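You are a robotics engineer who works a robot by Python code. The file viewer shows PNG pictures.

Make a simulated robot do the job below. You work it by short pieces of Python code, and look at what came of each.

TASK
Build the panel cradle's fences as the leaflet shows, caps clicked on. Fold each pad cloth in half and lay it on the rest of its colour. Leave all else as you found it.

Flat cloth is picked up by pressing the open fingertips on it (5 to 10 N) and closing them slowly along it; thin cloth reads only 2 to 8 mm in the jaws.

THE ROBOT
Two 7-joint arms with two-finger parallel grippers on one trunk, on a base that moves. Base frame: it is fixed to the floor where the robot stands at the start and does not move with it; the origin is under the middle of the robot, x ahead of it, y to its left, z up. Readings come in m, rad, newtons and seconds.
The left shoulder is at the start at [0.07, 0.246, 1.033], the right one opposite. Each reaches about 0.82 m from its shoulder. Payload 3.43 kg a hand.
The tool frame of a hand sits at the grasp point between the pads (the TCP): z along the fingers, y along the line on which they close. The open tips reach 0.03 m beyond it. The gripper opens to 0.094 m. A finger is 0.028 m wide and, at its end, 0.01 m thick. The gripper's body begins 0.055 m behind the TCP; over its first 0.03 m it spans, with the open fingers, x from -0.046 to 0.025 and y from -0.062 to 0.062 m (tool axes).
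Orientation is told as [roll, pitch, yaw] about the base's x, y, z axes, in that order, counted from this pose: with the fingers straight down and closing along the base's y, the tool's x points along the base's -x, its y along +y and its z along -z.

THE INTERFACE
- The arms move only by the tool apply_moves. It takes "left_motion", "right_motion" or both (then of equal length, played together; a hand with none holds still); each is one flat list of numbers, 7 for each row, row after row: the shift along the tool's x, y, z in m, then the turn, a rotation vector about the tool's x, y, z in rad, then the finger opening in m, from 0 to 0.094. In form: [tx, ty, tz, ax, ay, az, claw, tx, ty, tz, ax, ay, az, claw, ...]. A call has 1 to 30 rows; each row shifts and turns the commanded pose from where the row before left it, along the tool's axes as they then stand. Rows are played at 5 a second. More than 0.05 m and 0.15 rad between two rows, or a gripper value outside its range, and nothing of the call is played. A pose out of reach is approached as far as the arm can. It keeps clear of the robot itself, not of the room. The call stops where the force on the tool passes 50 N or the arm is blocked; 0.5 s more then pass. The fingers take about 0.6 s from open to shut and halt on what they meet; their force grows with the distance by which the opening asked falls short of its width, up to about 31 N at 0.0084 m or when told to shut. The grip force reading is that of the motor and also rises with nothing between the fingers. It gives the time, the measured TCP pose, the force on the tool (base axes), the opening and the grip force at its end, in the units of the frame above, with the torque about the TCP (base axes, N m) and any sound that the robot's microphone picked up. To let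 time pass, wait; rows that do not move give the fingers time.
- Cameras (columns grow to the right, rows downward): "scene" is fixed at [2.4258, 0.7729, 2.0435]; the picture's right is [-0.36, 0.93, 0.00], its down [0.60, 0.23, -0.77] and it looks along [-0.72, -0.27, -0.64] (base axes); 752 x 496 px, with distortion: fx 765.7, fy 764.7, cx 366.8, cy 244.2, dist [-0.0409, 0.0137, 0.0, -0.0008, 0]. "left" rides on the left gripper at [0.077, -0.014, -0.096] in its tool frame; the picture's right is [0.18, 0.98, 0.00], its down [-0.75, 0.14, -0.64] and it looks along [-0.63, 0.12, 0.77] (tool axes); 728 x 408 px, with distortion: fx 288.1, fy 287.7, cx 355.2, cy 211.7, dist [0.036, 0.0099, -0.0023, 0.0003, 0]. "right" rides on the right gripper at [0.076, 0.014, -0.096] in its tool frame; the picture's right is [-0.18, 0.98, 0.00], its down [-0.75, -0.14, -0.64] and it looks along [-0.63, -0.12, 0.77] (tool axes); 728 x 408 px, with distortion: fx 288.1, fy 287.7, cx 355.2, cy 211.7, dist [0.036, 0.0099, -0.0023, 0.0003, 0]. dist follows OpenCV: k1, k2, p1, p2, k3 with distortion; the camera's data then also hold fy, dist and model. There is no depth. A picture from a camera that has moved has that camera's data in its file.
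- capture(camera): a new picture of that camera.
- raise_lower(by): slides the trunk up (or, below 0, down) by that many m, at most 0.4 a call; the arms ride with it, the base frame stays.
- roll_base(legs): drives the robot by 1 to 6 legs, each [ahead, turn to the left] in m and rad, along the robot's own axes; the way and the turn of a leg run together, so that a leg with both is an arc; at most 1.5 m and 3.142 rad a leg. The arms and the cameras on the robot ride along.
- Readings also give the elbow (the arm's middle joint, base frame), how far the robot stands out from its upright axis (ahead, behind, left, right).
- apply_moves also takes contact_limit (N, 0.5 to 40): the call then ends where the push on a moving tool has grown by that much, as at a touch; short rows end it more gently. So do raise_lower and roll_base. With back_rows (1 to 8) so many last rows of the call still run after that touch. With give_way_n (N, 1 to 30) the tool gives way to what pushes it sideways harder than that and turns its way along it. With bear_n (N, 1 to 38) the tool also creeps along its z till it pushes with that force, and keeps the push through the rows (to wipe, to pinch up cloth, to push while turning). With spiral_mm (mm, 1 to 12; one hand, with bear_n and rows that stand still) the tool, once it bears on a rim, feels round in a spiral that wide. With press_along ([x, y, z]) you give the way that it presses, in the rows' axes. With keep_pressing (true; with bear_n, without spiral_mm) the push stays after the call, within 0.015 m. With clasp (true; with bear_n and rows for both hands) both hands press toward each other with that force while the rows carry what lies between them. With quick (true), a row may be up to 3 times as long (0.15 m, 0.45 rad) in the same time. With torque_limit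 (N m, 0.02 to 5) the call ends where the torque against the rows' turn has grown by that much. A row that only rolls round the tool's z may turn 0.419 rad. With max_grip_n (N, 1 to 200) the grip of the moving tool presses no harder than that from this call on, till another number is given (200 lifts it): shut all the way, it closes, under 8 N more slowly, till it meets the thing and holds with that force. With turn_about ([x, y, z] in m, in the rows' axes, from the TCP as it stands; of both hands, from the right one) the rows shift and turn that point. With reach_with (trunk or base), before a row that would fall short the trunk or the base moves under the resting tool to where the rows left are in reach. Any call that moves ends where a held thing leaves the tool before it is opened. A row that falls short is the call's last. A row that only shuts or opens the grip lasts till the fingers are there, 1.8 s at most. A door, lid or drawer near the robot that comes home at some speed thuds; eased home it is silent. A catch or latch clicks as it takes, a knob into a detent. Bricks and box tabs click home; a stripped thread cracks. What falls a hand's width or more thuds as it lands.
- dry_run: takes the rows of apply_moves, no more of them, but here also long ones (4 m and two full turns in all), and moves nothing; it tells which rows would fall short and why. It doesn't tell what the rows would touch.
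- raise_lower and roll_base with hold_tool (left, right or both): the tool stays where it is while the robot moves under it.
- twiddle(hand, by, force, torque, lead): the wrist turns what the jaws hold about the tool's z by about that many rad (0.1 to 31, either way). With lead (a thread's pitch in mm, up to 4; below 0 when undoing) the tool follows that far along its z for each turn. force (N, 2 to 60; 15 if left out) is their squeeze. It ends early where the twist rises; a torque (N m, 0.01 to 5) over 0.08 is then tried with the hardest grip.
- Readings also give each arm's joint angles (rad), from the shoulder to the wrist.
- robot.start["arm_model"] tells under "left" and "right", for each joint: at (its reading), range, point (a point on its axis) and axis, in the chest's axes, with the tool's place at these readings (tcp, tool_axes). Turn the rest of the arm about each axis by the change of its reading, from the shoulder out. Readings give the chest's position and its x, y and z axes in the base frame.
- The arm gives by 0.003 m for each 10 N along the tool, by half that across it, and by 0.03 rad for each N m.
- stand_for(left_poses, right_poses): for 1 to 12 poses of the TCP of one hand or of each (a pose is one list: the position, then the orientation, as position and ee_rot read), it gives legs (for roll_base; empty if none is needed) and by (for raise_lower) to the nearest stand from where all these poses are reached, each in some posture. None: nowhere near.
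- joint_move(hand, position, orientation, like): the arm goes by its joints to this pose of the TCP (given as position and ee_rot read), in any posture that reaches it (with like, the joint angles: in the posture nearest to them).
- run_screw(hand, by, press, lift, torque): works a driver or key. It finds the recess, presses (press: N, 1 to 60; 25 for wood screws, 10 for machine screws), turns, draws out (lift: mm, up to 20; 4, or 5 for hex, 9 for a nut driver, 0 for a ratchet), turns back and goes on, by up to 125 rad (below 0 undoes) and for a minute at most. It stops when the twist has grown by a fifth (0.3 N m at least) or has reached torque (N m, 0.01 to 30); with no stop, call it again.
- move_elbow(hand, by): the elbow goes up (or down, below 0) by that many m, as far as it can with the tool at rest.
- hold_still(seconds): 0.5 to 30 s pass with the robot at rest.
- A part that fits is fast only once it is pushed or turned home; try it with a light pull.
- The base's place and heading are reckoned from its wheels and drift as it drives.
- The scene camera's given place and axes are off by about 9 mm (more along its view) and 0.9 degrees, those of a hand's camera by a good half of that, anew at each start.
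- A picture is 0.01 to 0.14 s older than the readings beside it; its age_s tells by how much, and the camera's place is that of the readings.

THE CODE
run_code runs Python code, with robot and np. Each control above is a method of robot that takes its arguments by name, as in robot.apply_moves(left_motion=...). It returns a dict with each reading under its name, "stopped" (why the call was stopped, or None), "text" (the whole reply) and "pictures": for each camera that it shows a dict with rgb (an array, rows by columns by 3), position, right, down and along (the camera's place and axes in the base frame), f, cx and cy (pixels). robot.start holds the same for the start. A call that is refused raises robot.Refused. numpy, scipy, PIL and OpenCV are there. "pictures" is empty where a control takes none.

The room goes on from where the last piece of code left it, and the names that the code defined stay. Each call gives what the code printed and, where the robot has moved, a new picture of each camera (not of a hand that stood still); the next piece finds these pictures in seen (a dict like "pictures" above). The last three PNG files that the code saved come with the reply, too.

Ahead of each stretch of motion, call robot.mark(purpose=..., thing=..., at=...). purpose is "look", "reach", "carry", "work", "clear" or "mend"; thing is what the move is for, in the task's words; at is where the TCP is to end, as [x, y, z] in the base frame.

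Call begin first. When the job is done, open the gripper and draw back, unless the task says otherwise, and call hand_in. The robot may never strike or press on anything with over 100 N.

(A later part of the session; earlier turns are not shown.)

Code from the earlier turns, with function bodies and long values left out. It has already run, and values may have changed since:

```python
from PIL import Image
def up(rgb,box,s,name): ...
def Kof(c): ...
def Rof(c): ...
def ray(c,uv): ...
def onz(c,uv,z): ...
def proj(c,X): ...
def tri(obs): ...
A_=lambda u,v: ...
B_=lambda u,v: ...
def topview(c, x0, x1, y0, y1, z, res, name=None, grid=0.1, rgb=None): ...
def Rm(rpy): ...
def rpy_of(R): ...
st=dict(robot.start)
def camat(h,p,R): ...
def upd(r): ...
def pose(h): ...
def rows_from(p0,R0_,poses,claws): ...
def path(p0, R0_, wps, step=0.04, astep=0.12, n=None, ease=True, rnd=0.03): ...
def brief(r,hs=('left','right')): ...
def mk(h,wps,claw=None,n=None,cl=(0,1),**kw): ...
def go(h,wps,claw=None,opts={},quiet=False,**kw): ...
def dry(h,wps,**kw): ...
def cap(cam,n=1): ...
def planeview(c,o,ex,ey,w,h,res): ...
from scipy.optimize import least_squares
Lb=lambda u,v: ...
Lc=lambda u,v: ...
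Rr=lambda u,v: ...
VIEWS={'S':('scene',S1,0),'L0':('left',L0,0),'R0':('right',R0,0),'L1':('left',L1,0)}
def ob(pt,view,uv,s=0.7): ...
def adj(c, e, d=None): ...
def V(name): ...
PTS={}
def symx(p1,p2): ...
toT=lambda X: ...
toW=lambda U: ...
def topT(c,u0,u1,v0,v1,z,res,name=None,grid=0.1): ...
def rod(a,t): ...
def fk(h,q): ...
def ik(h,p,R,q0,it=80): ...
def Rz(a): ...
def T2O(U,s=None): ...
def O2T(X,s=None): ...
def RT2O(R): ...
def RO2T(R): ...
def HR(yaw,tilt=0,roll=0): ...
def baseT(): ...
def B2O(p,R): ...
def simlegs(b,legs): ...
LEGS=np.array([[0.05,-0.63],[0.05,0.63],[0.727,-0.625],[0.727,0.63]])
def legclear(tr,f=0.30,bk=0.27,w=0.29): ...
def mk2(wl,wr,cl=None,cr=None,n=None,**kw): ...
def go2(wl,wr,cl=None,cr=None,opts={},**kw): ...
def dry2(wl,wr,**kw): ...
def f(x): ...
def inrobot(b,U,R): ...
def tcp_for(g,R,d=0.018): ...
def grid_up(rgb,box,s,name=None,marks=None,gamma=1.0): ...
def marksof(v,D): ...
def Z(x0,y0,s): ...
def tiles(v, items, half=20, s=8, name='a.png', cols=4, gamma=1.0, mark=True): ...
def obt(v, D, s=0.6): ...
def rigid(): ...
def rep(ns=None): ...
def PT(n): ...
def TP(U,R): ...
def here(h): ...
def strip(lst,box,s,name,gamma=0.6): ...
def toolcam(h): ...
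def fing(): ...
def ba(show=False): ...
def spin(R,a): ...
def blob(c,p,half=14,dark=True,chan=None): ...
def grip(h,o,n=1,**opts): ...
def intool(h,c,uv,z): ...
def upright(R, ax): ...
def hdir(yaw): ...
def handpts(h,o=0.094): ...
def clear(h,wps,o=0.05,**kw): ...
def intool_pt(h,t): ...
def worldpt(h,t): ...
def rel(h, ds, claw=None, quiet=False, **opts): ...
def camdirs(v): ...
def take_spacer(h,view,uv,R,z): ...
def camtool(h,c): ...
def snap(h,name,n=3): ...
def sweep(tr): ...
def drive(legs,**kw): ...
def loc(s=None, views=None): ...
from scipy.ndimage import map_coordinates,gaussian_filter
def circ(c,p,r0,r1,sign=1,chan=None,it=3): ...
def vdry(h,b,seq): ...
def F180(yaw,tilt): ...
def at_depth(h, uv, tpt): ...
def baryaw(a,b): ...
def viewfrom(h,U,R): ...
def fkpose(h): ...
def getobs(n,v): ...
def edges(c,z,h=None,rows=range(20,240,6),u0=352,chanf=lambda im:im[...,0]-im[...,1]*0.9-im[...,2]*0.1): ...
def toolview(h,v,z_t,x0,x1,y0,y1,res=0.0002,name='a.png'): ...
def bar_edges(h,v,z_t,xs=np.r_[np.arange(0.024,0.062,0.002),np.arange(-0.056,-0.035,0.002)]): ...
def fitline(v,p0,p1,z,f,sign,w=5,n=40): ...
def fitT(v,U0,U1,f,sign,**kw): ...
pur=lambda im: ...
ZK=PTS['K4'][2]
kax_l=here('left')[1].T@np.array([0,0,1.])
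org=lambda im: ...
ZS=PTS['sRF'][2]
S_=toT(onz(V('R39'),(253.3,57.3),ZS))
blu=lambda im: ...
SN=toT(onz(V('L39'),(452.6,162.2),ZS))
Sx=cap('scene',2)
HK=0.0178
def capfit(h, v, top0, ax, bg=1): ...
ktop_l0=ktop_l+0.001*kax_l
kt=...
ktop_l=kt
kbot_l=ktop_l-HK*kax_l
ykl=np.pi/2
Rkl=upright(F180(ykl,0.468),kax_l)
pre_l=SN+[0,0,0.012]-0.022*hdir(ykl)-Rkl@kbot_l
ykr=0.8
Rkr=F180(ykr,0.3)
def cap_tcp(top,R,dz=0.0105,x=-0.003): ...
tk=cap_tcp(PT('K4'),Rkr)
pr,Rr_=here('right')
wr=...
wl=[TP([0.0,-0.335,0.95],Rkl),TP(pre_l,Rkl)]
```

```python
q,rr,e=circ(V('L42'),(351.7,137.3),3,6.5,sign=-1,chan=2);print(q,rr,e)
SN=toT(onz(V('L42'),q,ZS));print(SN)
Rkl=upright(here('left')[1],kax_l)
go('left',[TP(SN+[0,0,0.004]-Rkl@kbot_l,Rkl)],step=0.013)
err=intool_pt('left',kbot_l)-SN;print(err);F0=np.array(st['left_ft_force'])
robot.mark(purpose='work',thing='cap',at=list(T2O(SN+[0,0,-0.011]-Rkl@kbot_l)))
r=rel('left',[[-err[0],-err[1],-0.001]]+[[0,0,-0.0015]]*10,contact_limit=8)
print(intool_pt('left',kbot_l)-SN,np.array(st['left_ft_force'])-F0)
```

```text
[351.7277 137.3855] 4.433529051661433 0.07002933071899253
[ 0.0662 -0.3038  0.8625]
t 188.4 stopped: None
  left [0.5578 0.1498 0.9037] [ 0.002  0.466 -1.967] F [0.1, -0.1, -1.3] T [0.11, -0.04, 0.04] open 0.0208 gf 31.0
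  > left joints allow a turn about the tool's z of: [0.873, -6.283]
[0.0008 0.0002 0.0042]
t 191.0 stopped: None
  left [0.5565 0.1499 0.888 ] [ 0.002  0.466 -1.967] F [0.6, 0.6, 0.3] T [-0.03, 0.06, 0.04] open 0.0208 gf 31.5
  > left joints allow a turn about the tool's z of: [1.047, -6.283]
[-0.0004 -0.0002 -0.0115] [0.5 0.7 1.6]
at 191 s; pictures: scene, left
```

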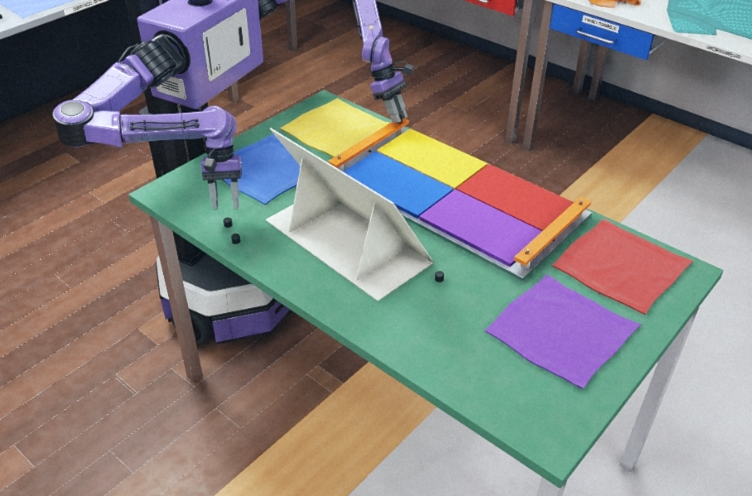

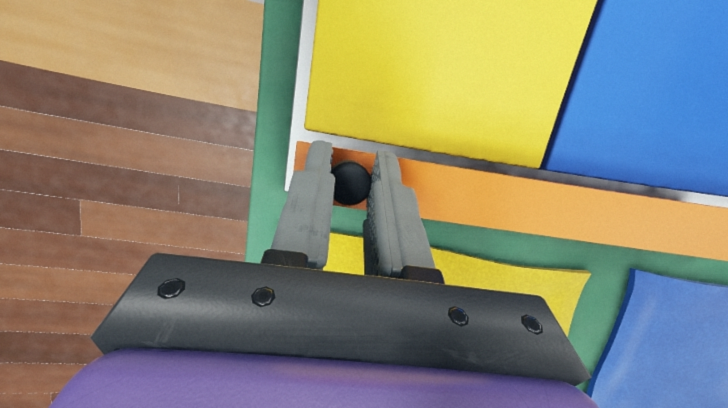

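```python
r=rel('left',[[0,0,-0.001]]*12,contact_limit=35)
print(intool_pt('left',kbot_l)-SN,np.array(st['left_ft_force'])-F0);print(r['text'])
```

```text
t 193.7 stopped: None
  left [0.5573 0.1495 0.8876] [-0.009  0.478 -1.972] F [-0.9, -0.1, 20.5] T [0.1, -0.04, 0.02] open 0.0208 gf 30.8
  > left joints allow a turn about the tool's z of: [1.047, -6.283]
[ 0.0001  0.0002 -0.0118] [-1.   0.  21.8]
time: 193.7
left_position: [0.5573, 0.1495, 0.8876]
left_ee_rot: [-0.009, 0.478, -1.972]
left_ft_force: [-0.9, -0.1, 20.5]
left_torque: [0.1, -0.04, 0.02]
left_opening: 0.0208
left_grasp_force: 30.8
left_joint angles: [2.091, 0.742, 0.754, 1.843, -1.506, -0.848, -1.979]
left_elbow: [0.28, -0.1, 1.21]
right_position: [1.0949, -0.1521, 0.8792]
right_ee_rot: [-0.003, 0.302, -2.749]
right_ft_force: [-0.2, 0.1, 0.9]
right_torque: [-0.02, 0.05, 0.01]
right_opening: 0.0424
right_grasp_force: 0.0
right_joint angles: [2.339, 1.66, 0.625, 2.353, 0.511, 1.859, 1.148]
right_elbow: [1.19, -0.472, 1.093]
left joints allow a turn about the tool's z of: [1.047, -6.283]
trunk travel left (down, up): [-0.696, 0.144]
robot x, y, heading: [0.6474, -0.452, 1.383]
stands out: [0.62, 0.27, 0.51, 0.61]
chest position: [0.6484, -0.4546, 1.1158]
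chest axes: [[0.1853, 0.9827, 0.0027], [-0.9827, 0.1853, 0.0009], [0.0004, -0.0028, 1.0]]
at 194 s; pictures: scene
```

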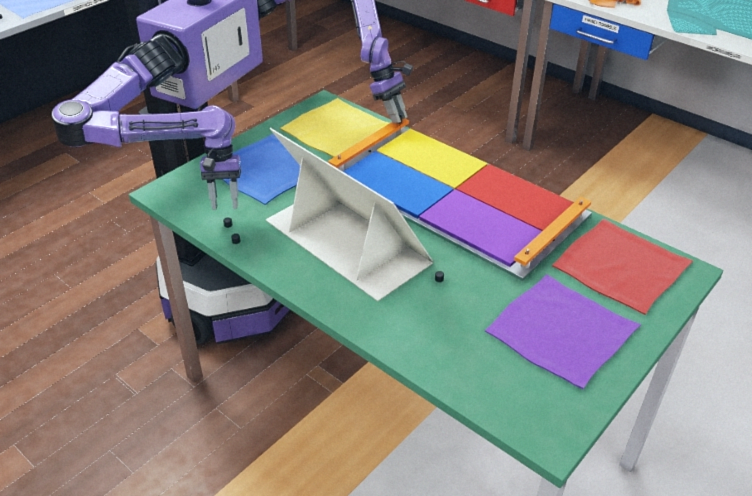

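```python
snap('left','L43',2)
r=rel('left',[[0,0,-0.001]]*7,contact_limit=22)
print(intool_pt('left',kbot_l)-SN,np.array(st['left_ft_force'])-F0)
snap('left','L44',2)
Image.fromarray(np.hstack([tiles(v,dict(K=(350,182)),half=40,s=6,name=None,gamma=0.7) for v in('L42','L43','L44')])).save('a.png')
```

```text
t 195.4 stopped: None
  left [0.557  0.149  0.8865] [-0.011  0.485 -1.972] F [-3.2, 0.2, 31.6] T [0.12, 0.01, 0.0] open 0.0208 gf 31.3
  > left joints allow a turn about the tool's z of: [1.047, -6.283]
  > heard: snap
[-0.     -0.0002 -0.0129] [-3.3  0.3 32.9]
at 195 s; pictures: scene, a.png
```

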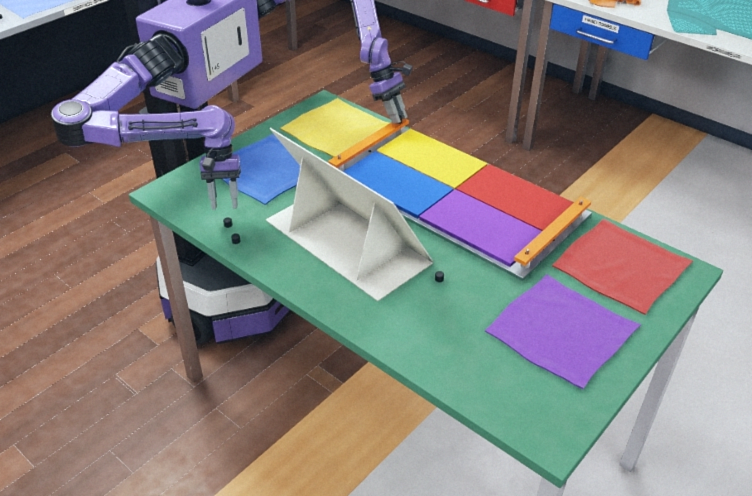

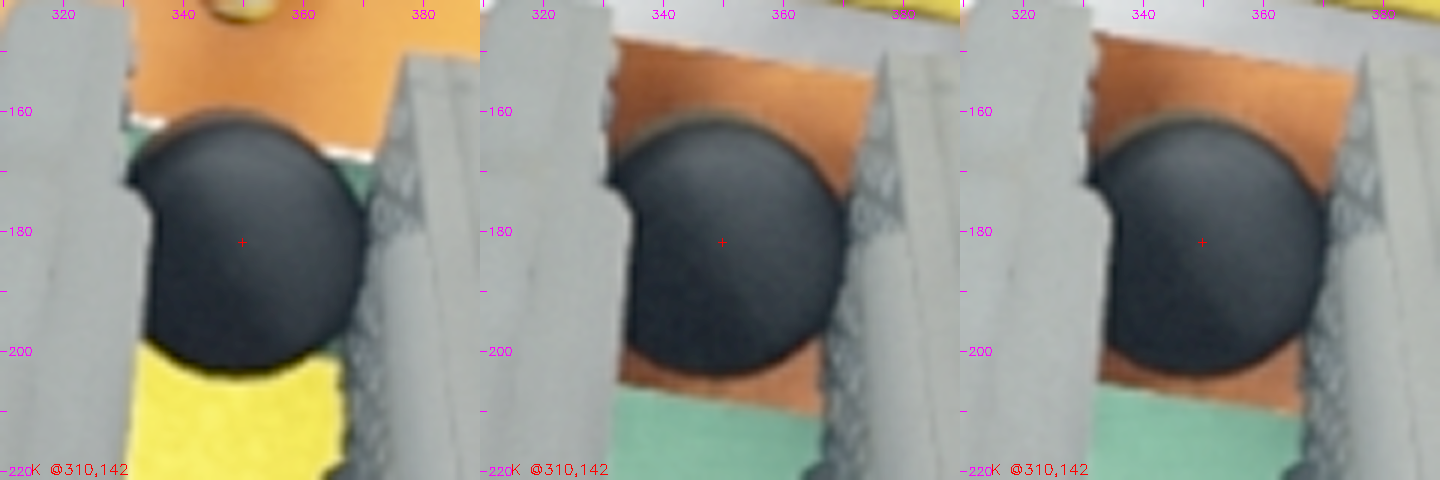

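```python
r=rel('left',[[0,0,0.005]]*3+[[0,0,0.003],[0,0,0.003],[0,0,0],[0,0,0]])
print(intool_pt('left',kbot_l)-SN,np.array(st['left_ft_force'])-F0)
```

```text
t 196.8 stopped: None
  left [0.5571 0.1497 0.8867] [-0.005  0.461 -1.972] F [1.4, -2.0, -7.4] T [0.04, -0.1, -0.02] open 0.0208 gf 30.9
  > left joints allow a turn about the tool's z of: [1.047, -6.283]
[-0.     -0.0004 -0.0129] [ 1.3 -1.9 -6.1]
at 197 s; pictures: scene, right
```

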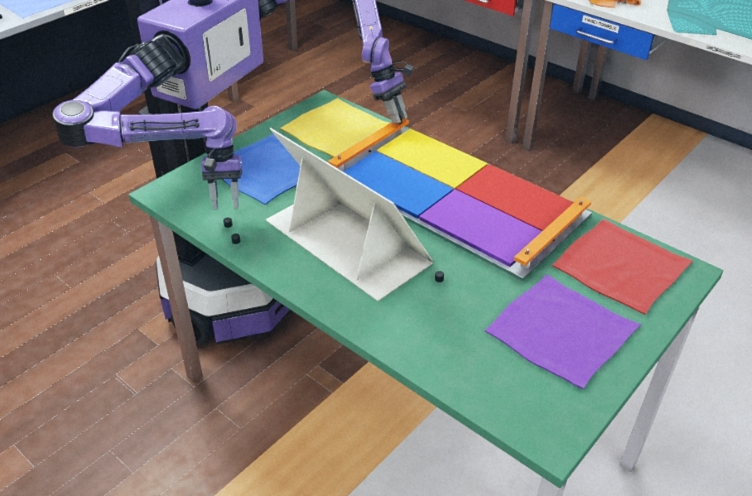

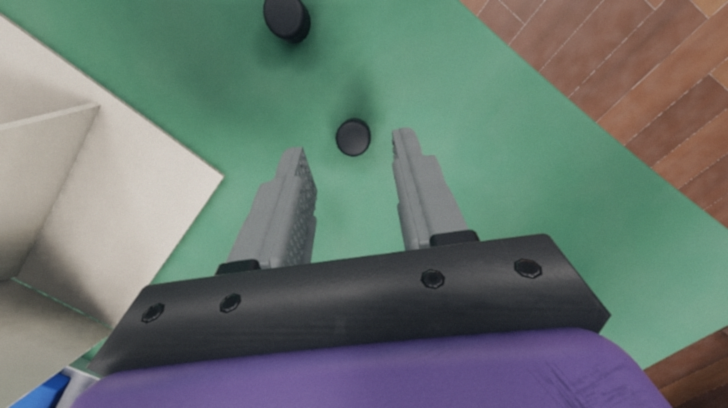

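```python
robot.mark(purpose='clear',thing='cap',at=list(T2O(here('left')[0]+[0,0,0.06])))
rel('left',[[0,0,0]],claw=0.042,quiet=True)
snap('right','R45')
def cap_on_table(h,v,guess):
    # outline fit of a standing cap, in the table frame
    p,R=here(h);t0=R.T@(np.array(guess)-p);a=R.T@np.array([0,0,1.]);c=toolcam(h);g=VIEWS[v][1]['rgb'].astype('f4')[...,1]
    e1=R.T@np.array([1.,0,0]);e2=R.T@np.array([0,1.,0]);ph=np.linspace(0,2*np.pi,240,endpoint=False);th=np.linspace(-np.pi,np.pi,48,endpoint=False)
    for it in range(2):
        pc=proj(c,t0)[0]
        def sil(x):
            ring=x[2]*(np.outer(np.cos(ph),e1)+np.outer(np.sin(ph),e2));out=[]
            for dz in(0.001,HK/2,HK-0.0005):
                q=proj(c,t0+x[0]*e1+x[1]*e2-dz*a+ring)-pc;out.append(np.interp(th,np.arctan2(q[:,1],q[:,0]),np.hypot(*q.T),period=2*np.pi))
            return np.max(out,0)
        E=[]
        for t,r0 in zip(th,sil([0,0,0.011])):
            rs=np.arange(r0-7,r0+7,0.1) if it==0 else np.arange(r0-3,r0+3,0.1)
            val=map_coordinates(g,[pc[1]+rs*np.sin(t),pc[0]+rs*np.cos(t)],order=1);E.append(rs[np.gradient(gaussian_filter(val,5)).argmax()])
        s=least_squares(lambda x:sil(x)-np.array(E),[0,0,0.011],x_scale=0.001,loss='cauchy',f_scale=0.3);t0=t0+s.x[0]*e1+s.x[1]*e2
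    print('cap',p+R@t0,'r',s.x[2].round(5),'res',np.median(np.abs(s.fun)).round(2));return p+R@t0
Kt=cap_on_table('right','R45',np.r_[PT('K4')[:2],ZK])
tk=cap_tcp(Kt,Rkr)
pl,Rl_=here('left')
robot.mark(purpose='reach',thing='cap',at=list(T2O(tk)))
go2([TP(pl+[0,0,0.03],Rl_),TP(pl+[-0.02,-0.02,0.07],Rl_)],[TP(tk+[0,0,0.02],Rkr),TP(tk,Rkr)],None,0.04,step=0.02,rnd=0.008)
print(here('right')[0]-tk)
snap('right','R46',2);K2_=cap_on_table('right','R46',Kt)
grip('right',0.0)
p,R=here('right');ktop_r=(R.T@(K2_-p))*[1,0,1];kax_r=R.T@np.array([0,0,1.]);print(ktop_r,kax_r)
```

```text
cap [ 0.689  -0.3675  0.8149] r 0.01089 res 0.1
t 199.4 stopped: None
  left [0.5301 0.1395 0.9597] [-0.007  0.464 -1.972] F [0.8, 0.8, -1.9] T [0.05, 0.07, 0.07] open 0.0419 gf 0.1
  right [ 1.104  -0.1457  0.8334] [-0.002  0.302 -2.738] F [-0.4, 0.3, 0.8] T [-0.06, 0.01, 0.02] open 0.0393 gf 0.1
  > left joints allow a turn about the tool's z of: [0.873, -6.283]
  > right joints allow a turn about the tool's z of: [1.745, -4.189]
[ 0.0001 -0.     -0.0005]
cap [ 0.6892 -0.3671  0.8149] r 0.01096 res 0.09
t 200.0 stopped: None
  right [ 1.1039 -0.1457  0.8334] [-0.002  0.302 -2.738] F [-0.5, 0.2, 1.2] T [-0.05, 0.02, 0.02] open 0.0208 gf 31.1
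  > right joints allow a turn about the tool's z of: [1.745, -4.189]
[ 0.0006 -0.      0.0196] [ 0.2974 -0.0019 -0.9547]
at 200 s; pictures: scene, right, left
```

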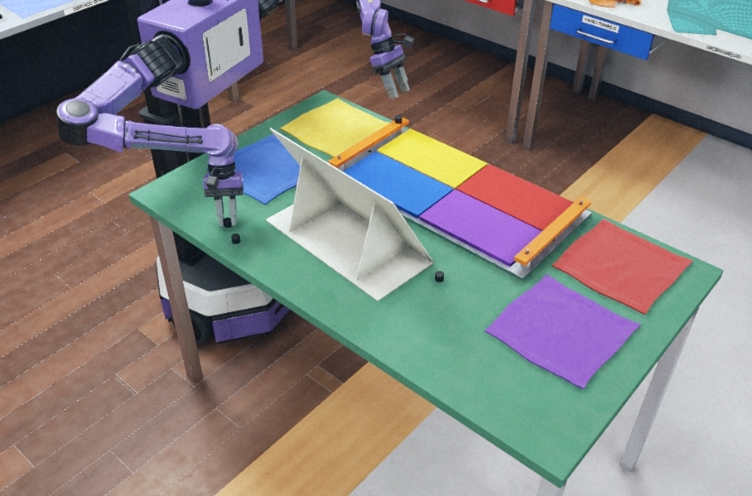

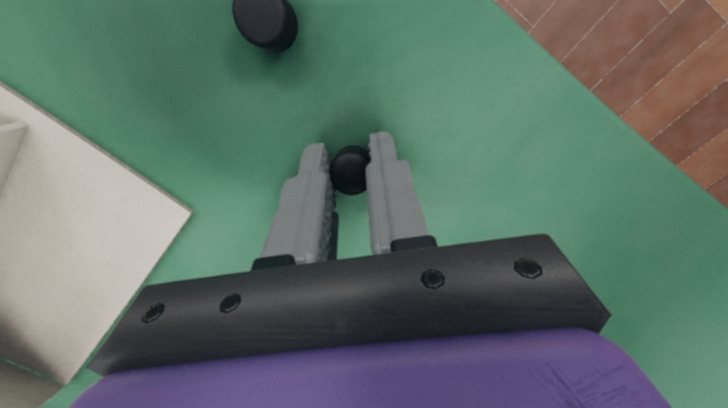

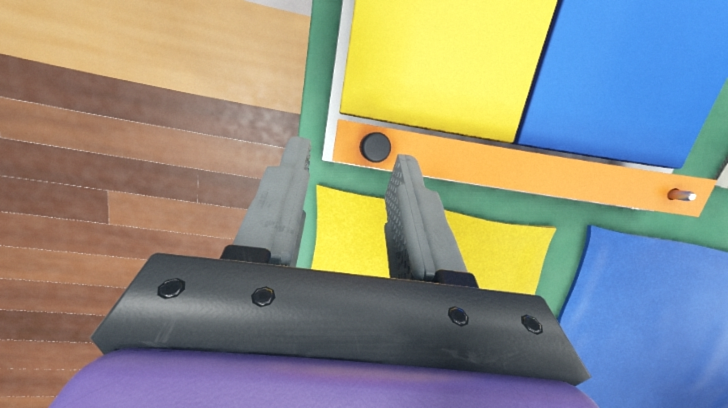

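```python
snap('right','R47',2);kt=capfit('right','R47',ktop_r,kax_r)
kbot_r=ktop_r-HK*kax_r
SF=S_.copy();Rk_=upright(F180(ykr+0.1,0.3),kax_r)
pre=SF+[0,0,0.012]-0.02*hdir(ykr+0.1)-Rk_@kbot_r
p0,R0h=here('right')
wr=[TP(p0+[-0.005,-0.005,0.05],R0h),TP([0.56,-0.425,0.905],F180(0.6,0.12)),TP([0.42,-0.40,0.92],F180(0.7,0.2)),TP(pre+[0.01,-0.015,0.008],Rk_),TP(pre,Rk_)]
cl=clear('right',wr,0.02,rnd=0.02);print(cl);r=dry('right',wr,rnd=0.02)
if 'short' not in r['text'] and min(cl)>0.03:
    robot.mark(purpose='carry',thing='cap',at=list(T2O(SF+[0,0,-0.012]-Rk_@kbot_r)))
    go('right',wr,rnd=0.02);print(O2T(st['right_elbow']))
    snap('right','R48');kt=capfit('right','R48',ktop_r,kax_r)
    tiles('R48',dict(sRF=toW(SF)),half=24,s=10,name='a.png')
```

```text
capfit [-0.0998  0.1661 10.9464] res 0.07
[0.069, 0.065, 0.058, 0.058, 0.059, 0.058, 0.053, 0.053, 0.067, 0.086, 0.1, 0.11, 0.113]
13 rows; every row is in reach
t 203.2 stopped: None
  right [0.7756 0.0406 0.9105] [ 0.002  0.302 -2.637] F [0.6, 0.6, 0.4] T [-0.11, 0.12, 0.01] open 0.0208 gf 31.6
  > right joints allow a turn about the tool's z of: [2.269, -4.712]
[ 0.5822 -0.437   1.21  ]
capfit [-0.0444  0.0831 10.8662] res 0.07
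at 203 s; pictures: scene, right, a.png
```

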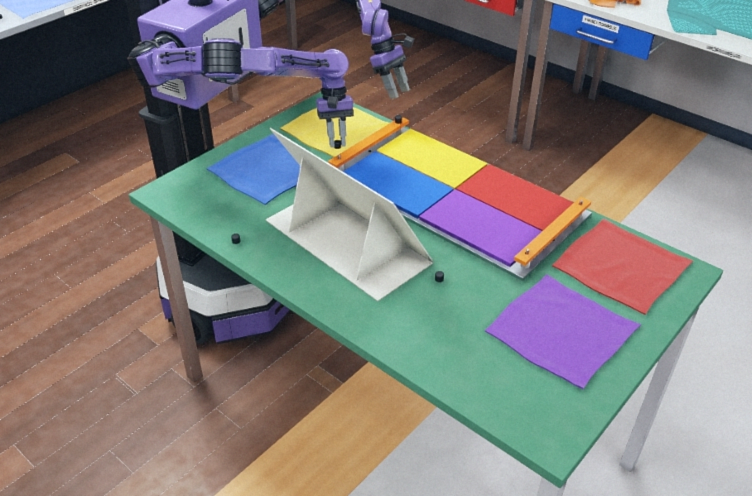

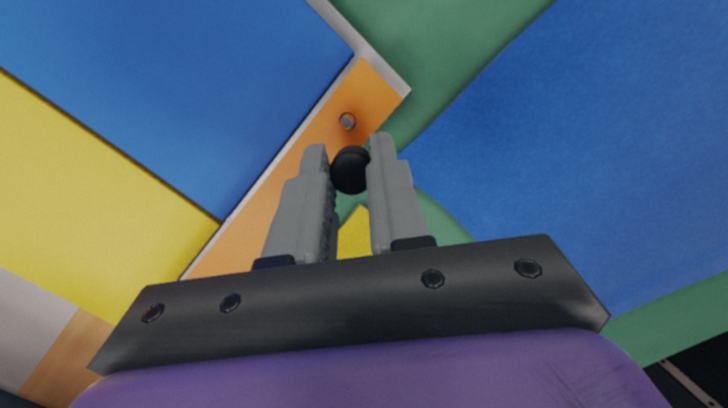

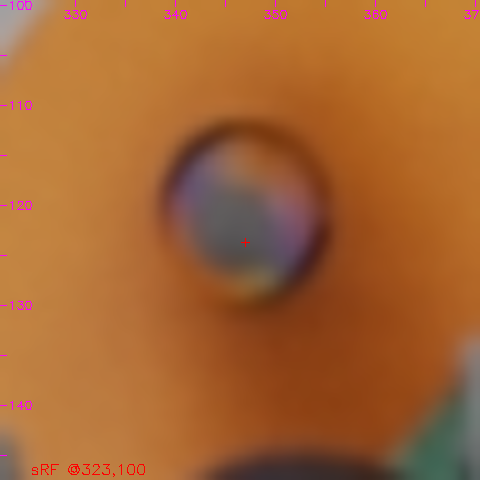

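```python
def put_cap(h,view,uv,kbot,kax):
    S=toT(onz(V(view),uv,ZS));R=upright(here(h)[1],kax)
    go(h,[TP(S+[0,0,0.004]-R@kbot,R)],step=0.013,quiet=True)
    err=intool_pt(h,kbot)-S;print('stud',S,'err',err);F0=np.array(st[h+'_ft_force'])
    robot.mark(purpose='work',thing='cap',at=list(T2O(S+[0,0,-0.012]-R@kbot)))
    n=5;r=rel(h,[[-0.7*err[0],-0.7*err[1],-0.001],[0,0,-0.002]]+[[0,0,-(err[2]+0.0085)/n]]*n,contact_limit=8)
    d=intool_pt(h,kbot)-S;print(d,np.array(st[h+'_ft_force'])-F0)
    if d[2]>-0.009: print('not down');return S,F0,False
    r=rel(h,[[0,0,-0.0025]]*8,contact_limit=36)
    d=intool_pt(h,kbot)-S;dF=np.array(st[h+'_ft_force'])-F0;print(d,dF)
    return S,F0,('snap' in r['text'] or 'click' in r['text'])
def pull_test(h,S,F0,kbot,k=1750.):
    dF=st[h+'_ft_force'][2]-F0[2];up_=(dF+5.5)/k
    r=rel(h,[[0,0,(up_-0.005)/3]]*3+[[0,0,0.0025]]*2+[[0,0,0]]*2)
    d=intool_pt(h,kbot)-S;dF=np.array(st[h+'_ft_force'])-F0;print('pull',d,dF);return d,dF
S,F0,okk=put_cap('right','R48',(345.8,122.3),kbot_r,kax_r)
if okk: pull_test('right',S,F0,kbot_r)
```

```text
stud [ 0.3266 -0.3052  0.8625] err [-0.0006 -0.0005  0.0039]
t 205.9 stopped: None
  right [0.7939 0.0517 0.8874] [-0.007  0.304 -2.639] F [0.1, 0.5, 1.0] T [-0.15, 0.11, 0.02] open 0.0208 gf 30.5
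  > right joints allow a turn about the tool's z of: [2.443, -4.712]
[-0.0002  0.0004 -0.0114] [0.6 0.2 0.3]
t 208.3 stopped: stopped in row 8 (right hand): the force on the tool changed by as much as was asked; the commanded pose now lies on the row's line, as far along as the tool got
  right [0.7935 0.0512 0.8847] [-0.005  0.311 -2.641] F [-0.2, -2.2, 4.6] T [-0.07, -0.09, 0.06] open 0.0208 gf 30.2
  > right joints allow a turn about the tool's z of: [2.443, -4.712]
  > heard: snap
  > stopped in row 8 (right hand): the force on the tool changed by as much as was asked; the commanded pose now lies on the row's line, as far along as the tool got
[-0.0002 -0.     -0.014 ] [ 0.3 -2.5  3.9]
t 209.8 stopped: None
  right [0.7935 0.0512 0.8847] [-0.007  0.305 -2.639] F [-3.5, -0.7, -6.2] T [0.03, 0.04, 0.06] open 0.0208 gf 31.4
  > right joints allow a turn about the tool's z of: [2.443, -4.712]
pull [-0.0004 -0.0002 -0.0141] [-3.  -1.  -6.9]
at 210 s; pictures: scene, right
```

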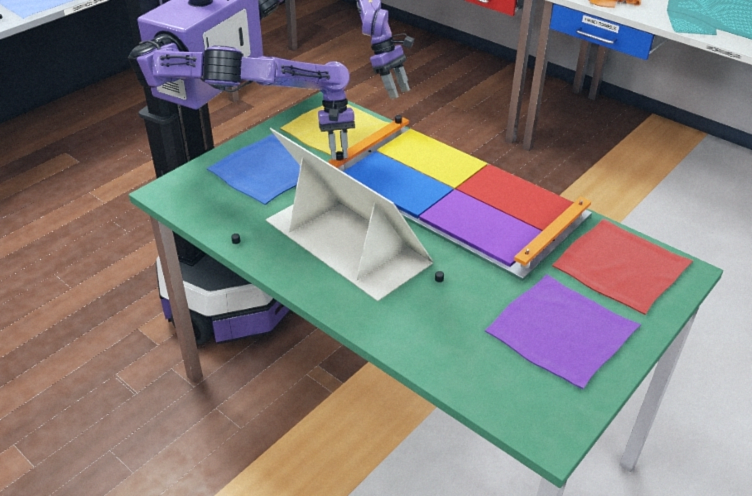

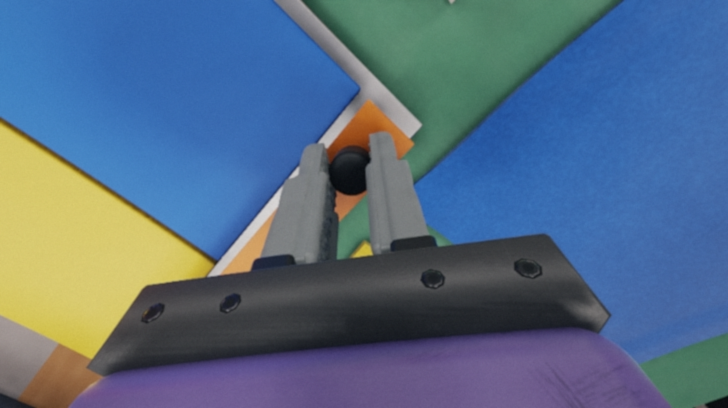

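```python
robot.mark(purpose='clear',thing='cap',at=list(T2O(here('right')[0]+[0,0,0.05])))
rel('right',[[0,0,0]],claw=0.042,quiet=True)
Rk3=F180(0.95,0.3);tk=cap_tcp(np.r_[PT('K3')[:2]+[0,-0.0015],ZK],Rk3)
p0,R0h=here('right')
wr=[TP(p0+[0,0,0.045],R0h),TP([0.42,-0.40,0.925],F180(0.7,0.2)),TP([0.56,-0.425,0.91],F180(0.6,0.12)),TP([0.68,-0.385,0.895],F180(0.8,0.22)),TP(tk+[-0.005,-0.008,0.045],Rk3)]
cl=clear('right',wr+[TP(tk,Rk3)],0.042,rnd=0.02);print(cl);r=dry('right',wr+[TP(tk,Rk3)],rnd=0.02)
if 'short' not in r['text'] and min(cl)>0.03:
    robot.mark(purpose='reach',thing='cap',at=list(T2O(tk)))
    go('right',wr,rnd=0.02);snap('right','R49')
    Kt=cap_on_table('right','R49',np.r_[PT('K3')[:2]+[0,-0.0015],ZK])
    Sx=cap('scene',3);grid_up(Sx['rgb'],(300,90,430,190),8,'b.png')
```

```text
[0.09, 0.095, 0.087, 0.083, 0.069, 0.055, 0.052, 0.057, 0.059, 0.058, 0.061, 0.068, 0.064, 0.058, 0.061, 0.066]
16 rows; every row is in reach
t 214.8 stopped: None
  right [ 1.1501 -0.1014  0.883 ] [ 0.002  0.293 -2.59 ] F [-0.2, 0.2, 0.9] T [-0.05, 0.01, 0.04] open 0.0416 gf 0.0
  > right joints allow a turn about the tool's z of: [1.92, -3.84]
cap [ 0.7201 -0.3016  0.8149] r 0.0109 res 0.05
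at 215 s; pictures: scene, right, b.png
```

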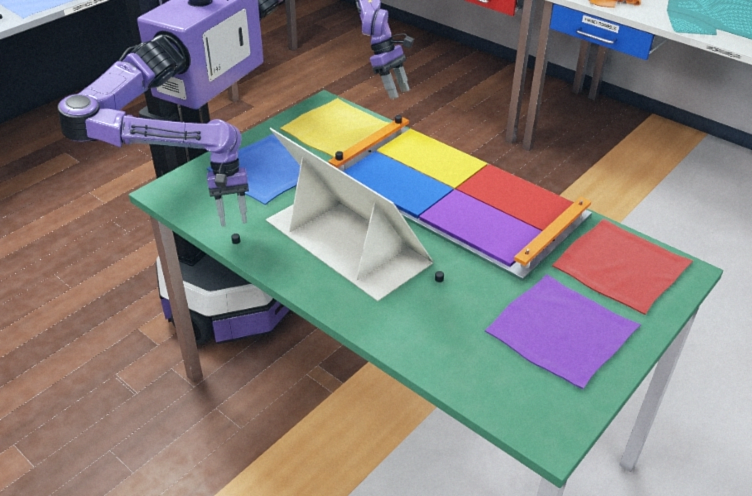

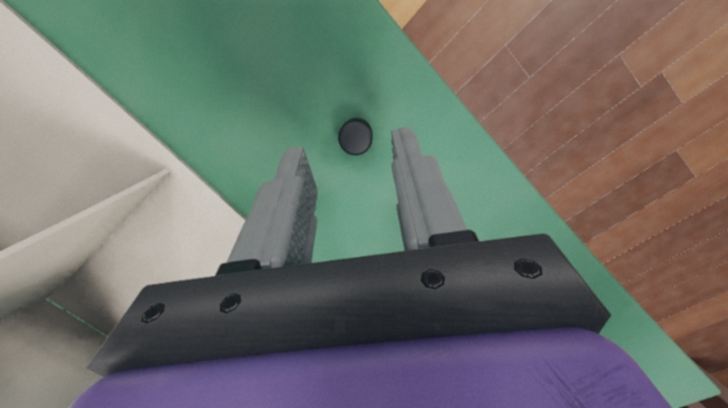

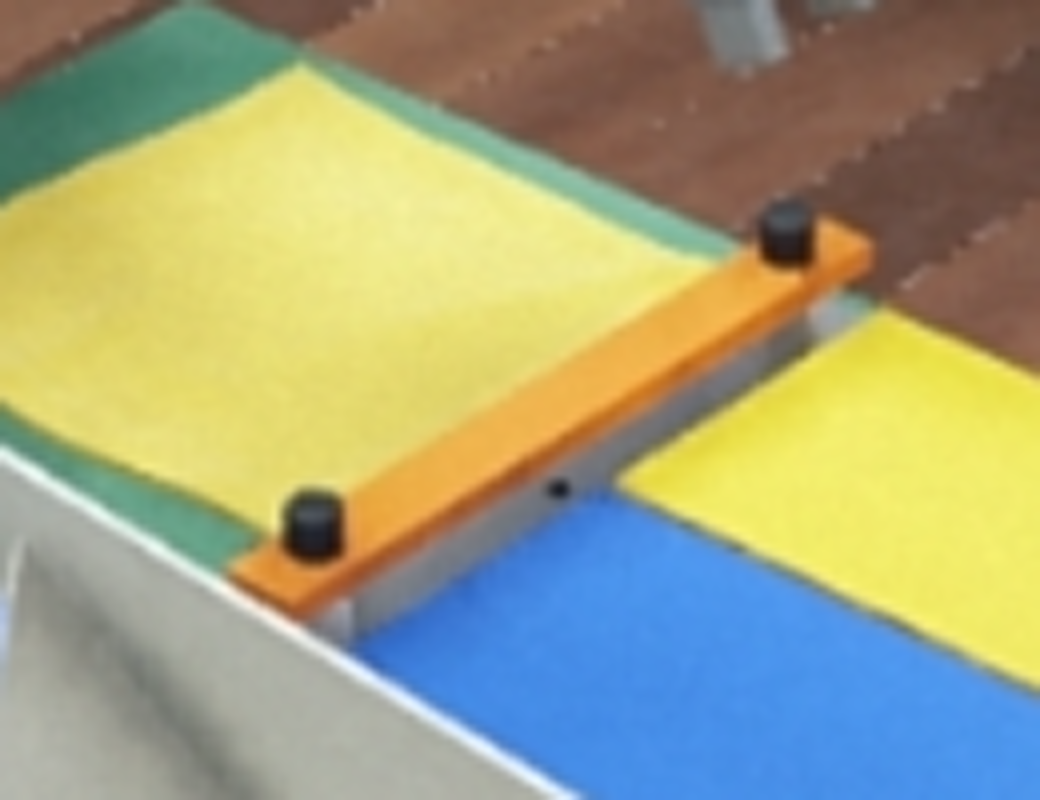

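```python
tk=cap_tcp(Kt,Rk3)
go('right',[TP(tk+[0,0,0.02],Rk3),TP(tk,Rk3)],0.039,step=0.02,rnd=0.008,quiet=True);print(here('right')[0]-tk)
snap('right','R50',2);K2_=cap_on_table('right','R50',Kt)
grip('right',0.0)
p,R=here('right');ktop_r=(R.T@(K2_-p))*[1,0,1];kax_r=R.T@np.array([0,0,1.]);kbot_r=ktop_r-HK*kax_r;print(ktop_r,kax_r)
robot.mark(purpose='carry',thing='cap',at=list(T2O([0.066,0.31,0.886])))
go('right',[TP(p+[0,0,0.04],R),TP(p+[-0.01,-0.07,0.11],R)])
legs=[(-0.22,0),(-0.2,1.36),(0.60,0),(0.55,-1.59),(1.13,0),(0,-1.571)]
tr=simlegs(baseT(),legs);print(tr[::40]);sweep(tr)
print(min(np.hypot(*(LEGS-t[:2]).T).min() for t in tr))
```

```text
[0.0005 0.0002 0.0001]
cap [ 0.7199 -0.3013  0.8149] r 0.01096 res 0.1
t 216.7 stopped: None
  right [ 1.1592 -0.0976  0.8338] [ 0.004  0.304 -2.59 ] F [0.1, 0.2, 1.0] T [-0.08, 0.08, 0.03] open 0.0205 gf 31.3
  > right joints allow a turn about the tool's z of: [1.92, -4.363]
[-0.0004 -0.      0.0197] [ 0.2993  0.0038 -0.9541]
t 218.4 stopped: None
  right [ 1.1232 -0.1584  0.9438] [ 0.002  0.302 -2.588] F [-0.2, 1.3, 0.4] T [-0.18, 0.03, 0.0] open 0.0205 gf 31.3
  > right joints allow a turn about the tool's z of: [2.967, -3.665]
[[ 0.3827 -0.8311  1.7809]
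 [ 0.4285 -1.0463  1.7809]
 [ 0.5723 -1.1627  3.1409]
 [-0.0277 -1.1622  3.1409]
 [-0.3734 -0.8094  1.5509]
 [-0.3508  0.3204  1.5509]
 [-0.3508  0.3204 -0.0201]]
stand clearance 0.096 extent [-0.9311 -1.686 ] [1.0081 0.9814] lowest 0.9089230761342726
0.3887244162905198
at 218 s; pictures: scene, right
```

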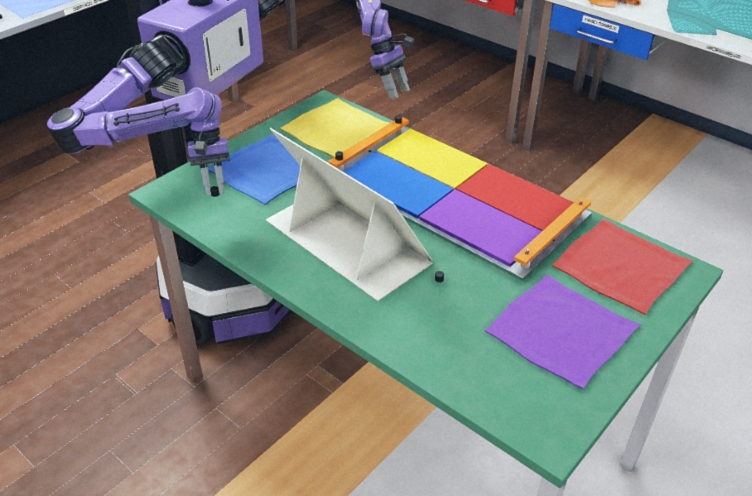

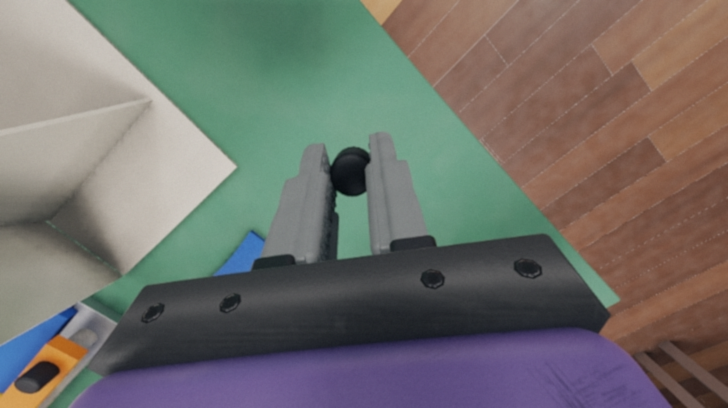

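```python
r=drive(legs[:4])
def goto_legs(b,tgt):
    d=np.array(tgt[:2])-b[:2];a_=np.arctan2(d[1],d[0]);t=2*((a_-b[2]+np.pi)%(2*np.pi)-np.pi)
    L=np.linalg.norm(d)*(1 if abs(t)<1e-3 else (t/2)/np.sin(t/2))
    return [(L,t),(0,(tgt[2]-b[2]-t+np.pi)%(2*np.pi)-np.pi)]
if not r['stopped']:
    lg=goto_legs(baseT(),[-0.38,0.31,0]);print(lg)
    if abs(lg[0][1])<0.25:
        r=drive(lg)
        snap('right','R51',3);snap('left','L51',3)
        a=grid_up(VIEWS['L51'][1]['rgb'],(0,0,728,408),2,'a.png',marksof('L51',PTS));a=grid_up(VIEWS['R51'][1]['rgb'],(0,0,728,408),2,'b.png',marksof('R51',PTS))
```

```text
t 230.8 stopped: None
  > cut short: leg 4
stand 9 [-0.3717 -0.7792  1.5319] [-0.0279, -0.1104, 1.1147]
[(np.float64(1.089645587961781), np.float64(0.0931605764167287)), (0, np.float64(-1.6250294028549914))]
t 240.4 stopped: None
stand 10 [-0.3754  0.2914 -0.0081] [0.3848, 0.8744, 1.1147]
at 240 s; pictures: scene, right, left, a.png, b.png
```

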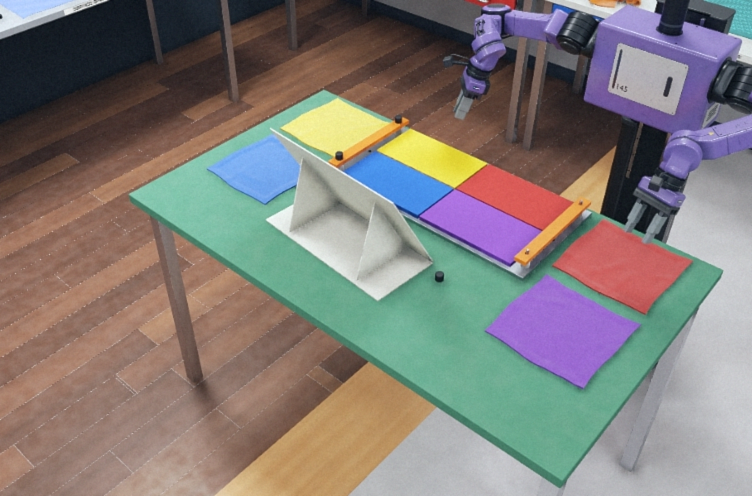

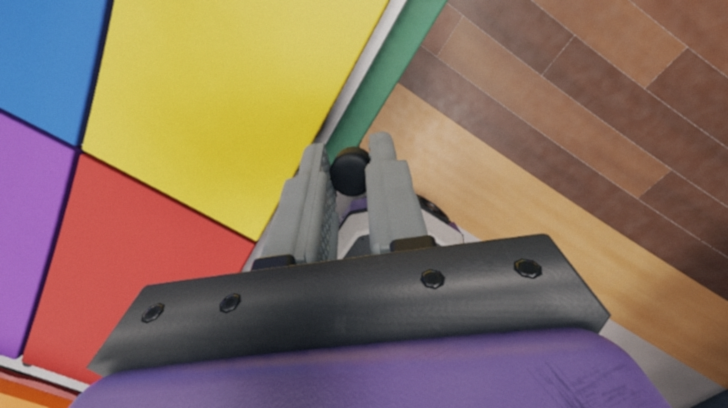

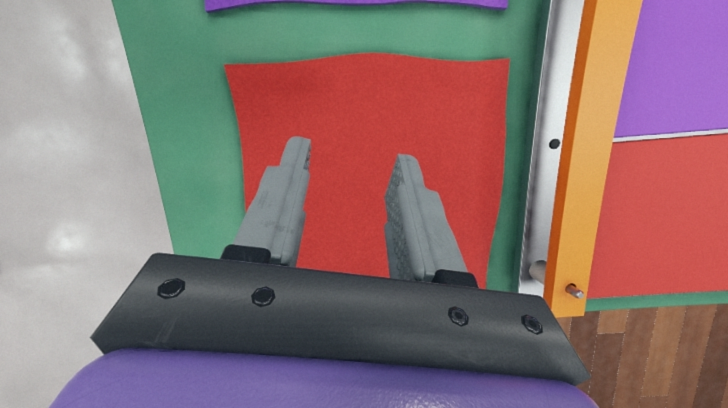

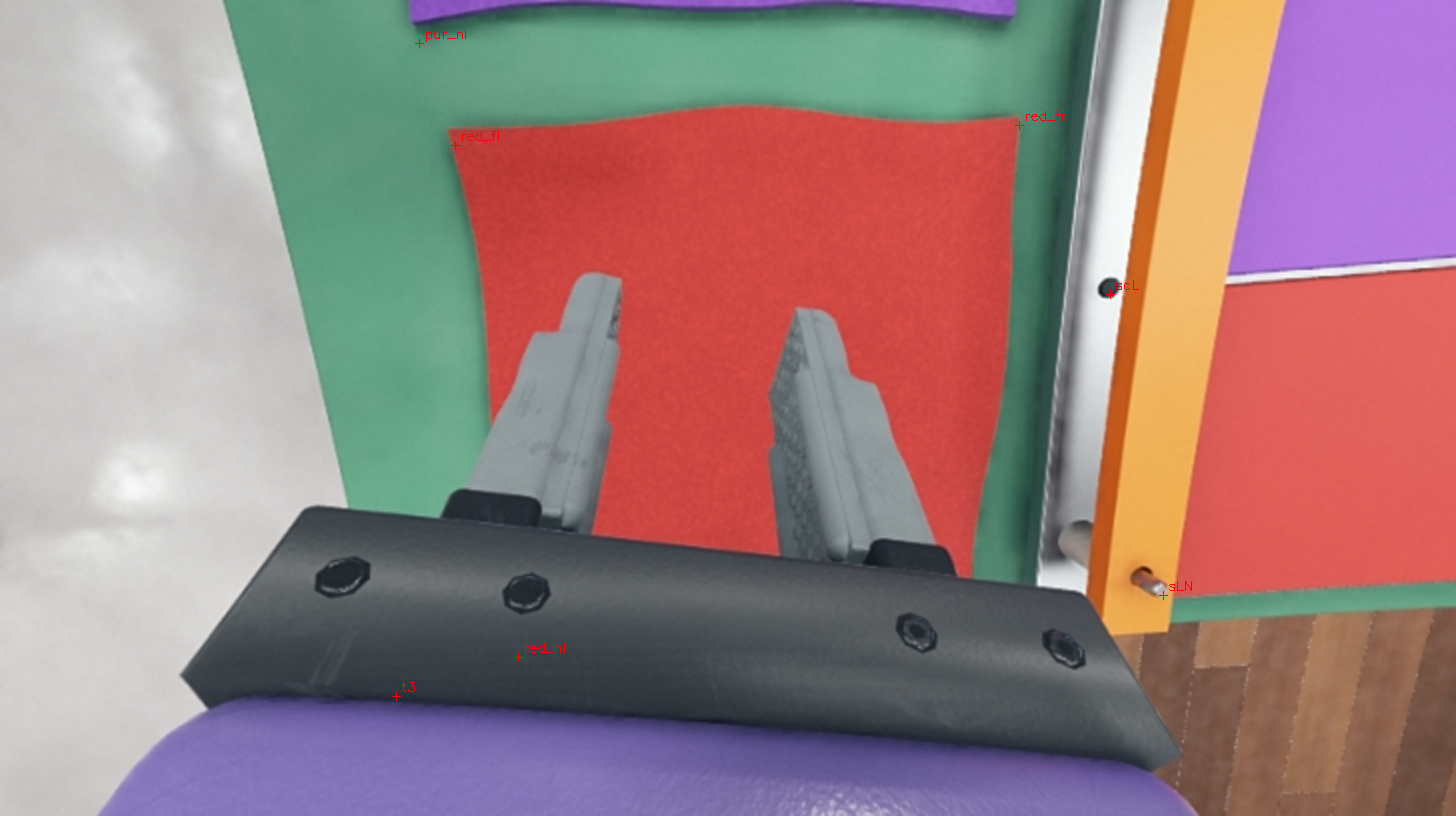

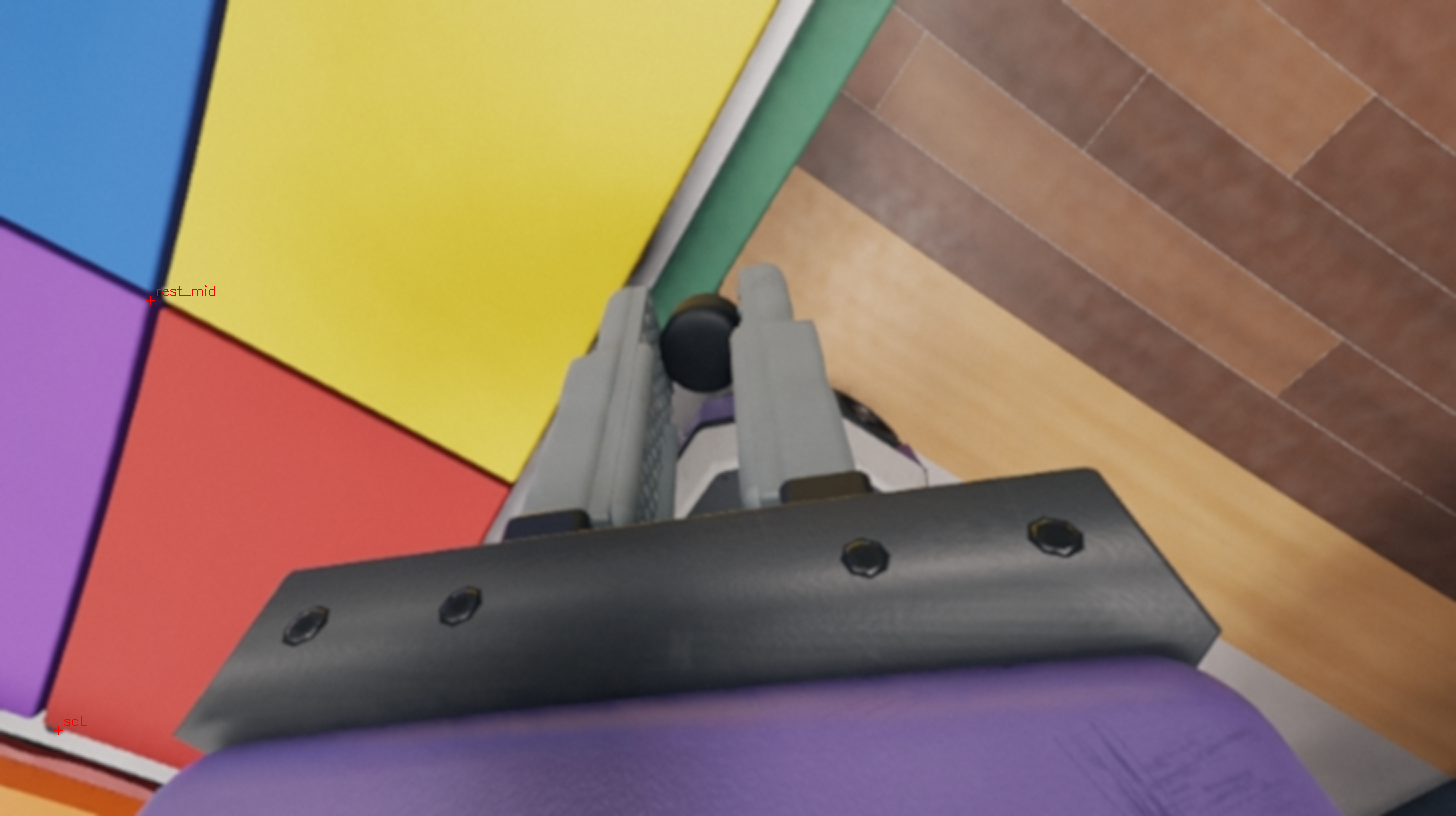

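```python
a=Z(0,0,2)
q,rr,e=circ(V('L51'),(554,144),3.5,8);ob('scL','L51',q,0.3)
ob('red_fl','L51',a(449,128),0.7);ob('red_fr','L51',a(1018,117),0.7);ob('sLN','L51',a(1159,589),0.7);ob('rest_mid','R51',a(158,300),1)
loc();kt=capfit('right','R51',ktop_r,kax_r)
Rk_=upright(F180(0.0,0.3),kax_r)
pre=PT('sLN')*[1,1,0]+[0,0,ZS+0.012]-0.02*hdir(0)-Rk_@kbot_r
wr=[TP(pre+[-0.005,-0.05,0.015],Rk_),TP(pre,Rk_)]
wl=[TP([0.16,0.60,0.97],F180(np.pi/2,0))]
r=dry2(wl,wr,rnd=0.02)
if 'short' not in r['text']:
    robot.mark(purpose='carry',thing='cap',at=list(T2O([0.066,0.31,0.886])))
    go2(wl,wr,0.05,None,rnd=0.02)
    snap('right','R52');snap('left','L52');kt=capfit('right','R52',ktop_r,kax_r)
    tiles('R52',dict(sLN=PTS['sLN']),half=24,s=10,name='a.png')
```

```text
loc [-0.0079 -0.0223  0.0481] cost 6.2 [-0.3782  0.2836  0.0031]
capfit [-0.0149  0.0334 10.9516] res 0.1
17 rows; every row is in reach
t 244.4 stopped: None
  left [1.0028 0.9522 0.9703] [ 0.002  0.005 -1.981] F [-0.4, -0.5, 0.1] T [0.08, -0.09, 0.0] open 0.0499 gf 0.2
  right [0.7796 0.7337 0.9109] [0.003 0.305 2.731] F [0.3, -0.1, 0.0] T [0.0, 0.07, 0.01] open 0.0205 gf 31.0
  > left joints allow a turn about the tool's z of: [2.618, -4.712]
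  > right joints allow a turn about the tool's z of: [2.967, -4.363]
capfit [ 0.0141  0.0805 10.8843] res 0.09
at 244 s; pictures: scene, right, left, a.png
```

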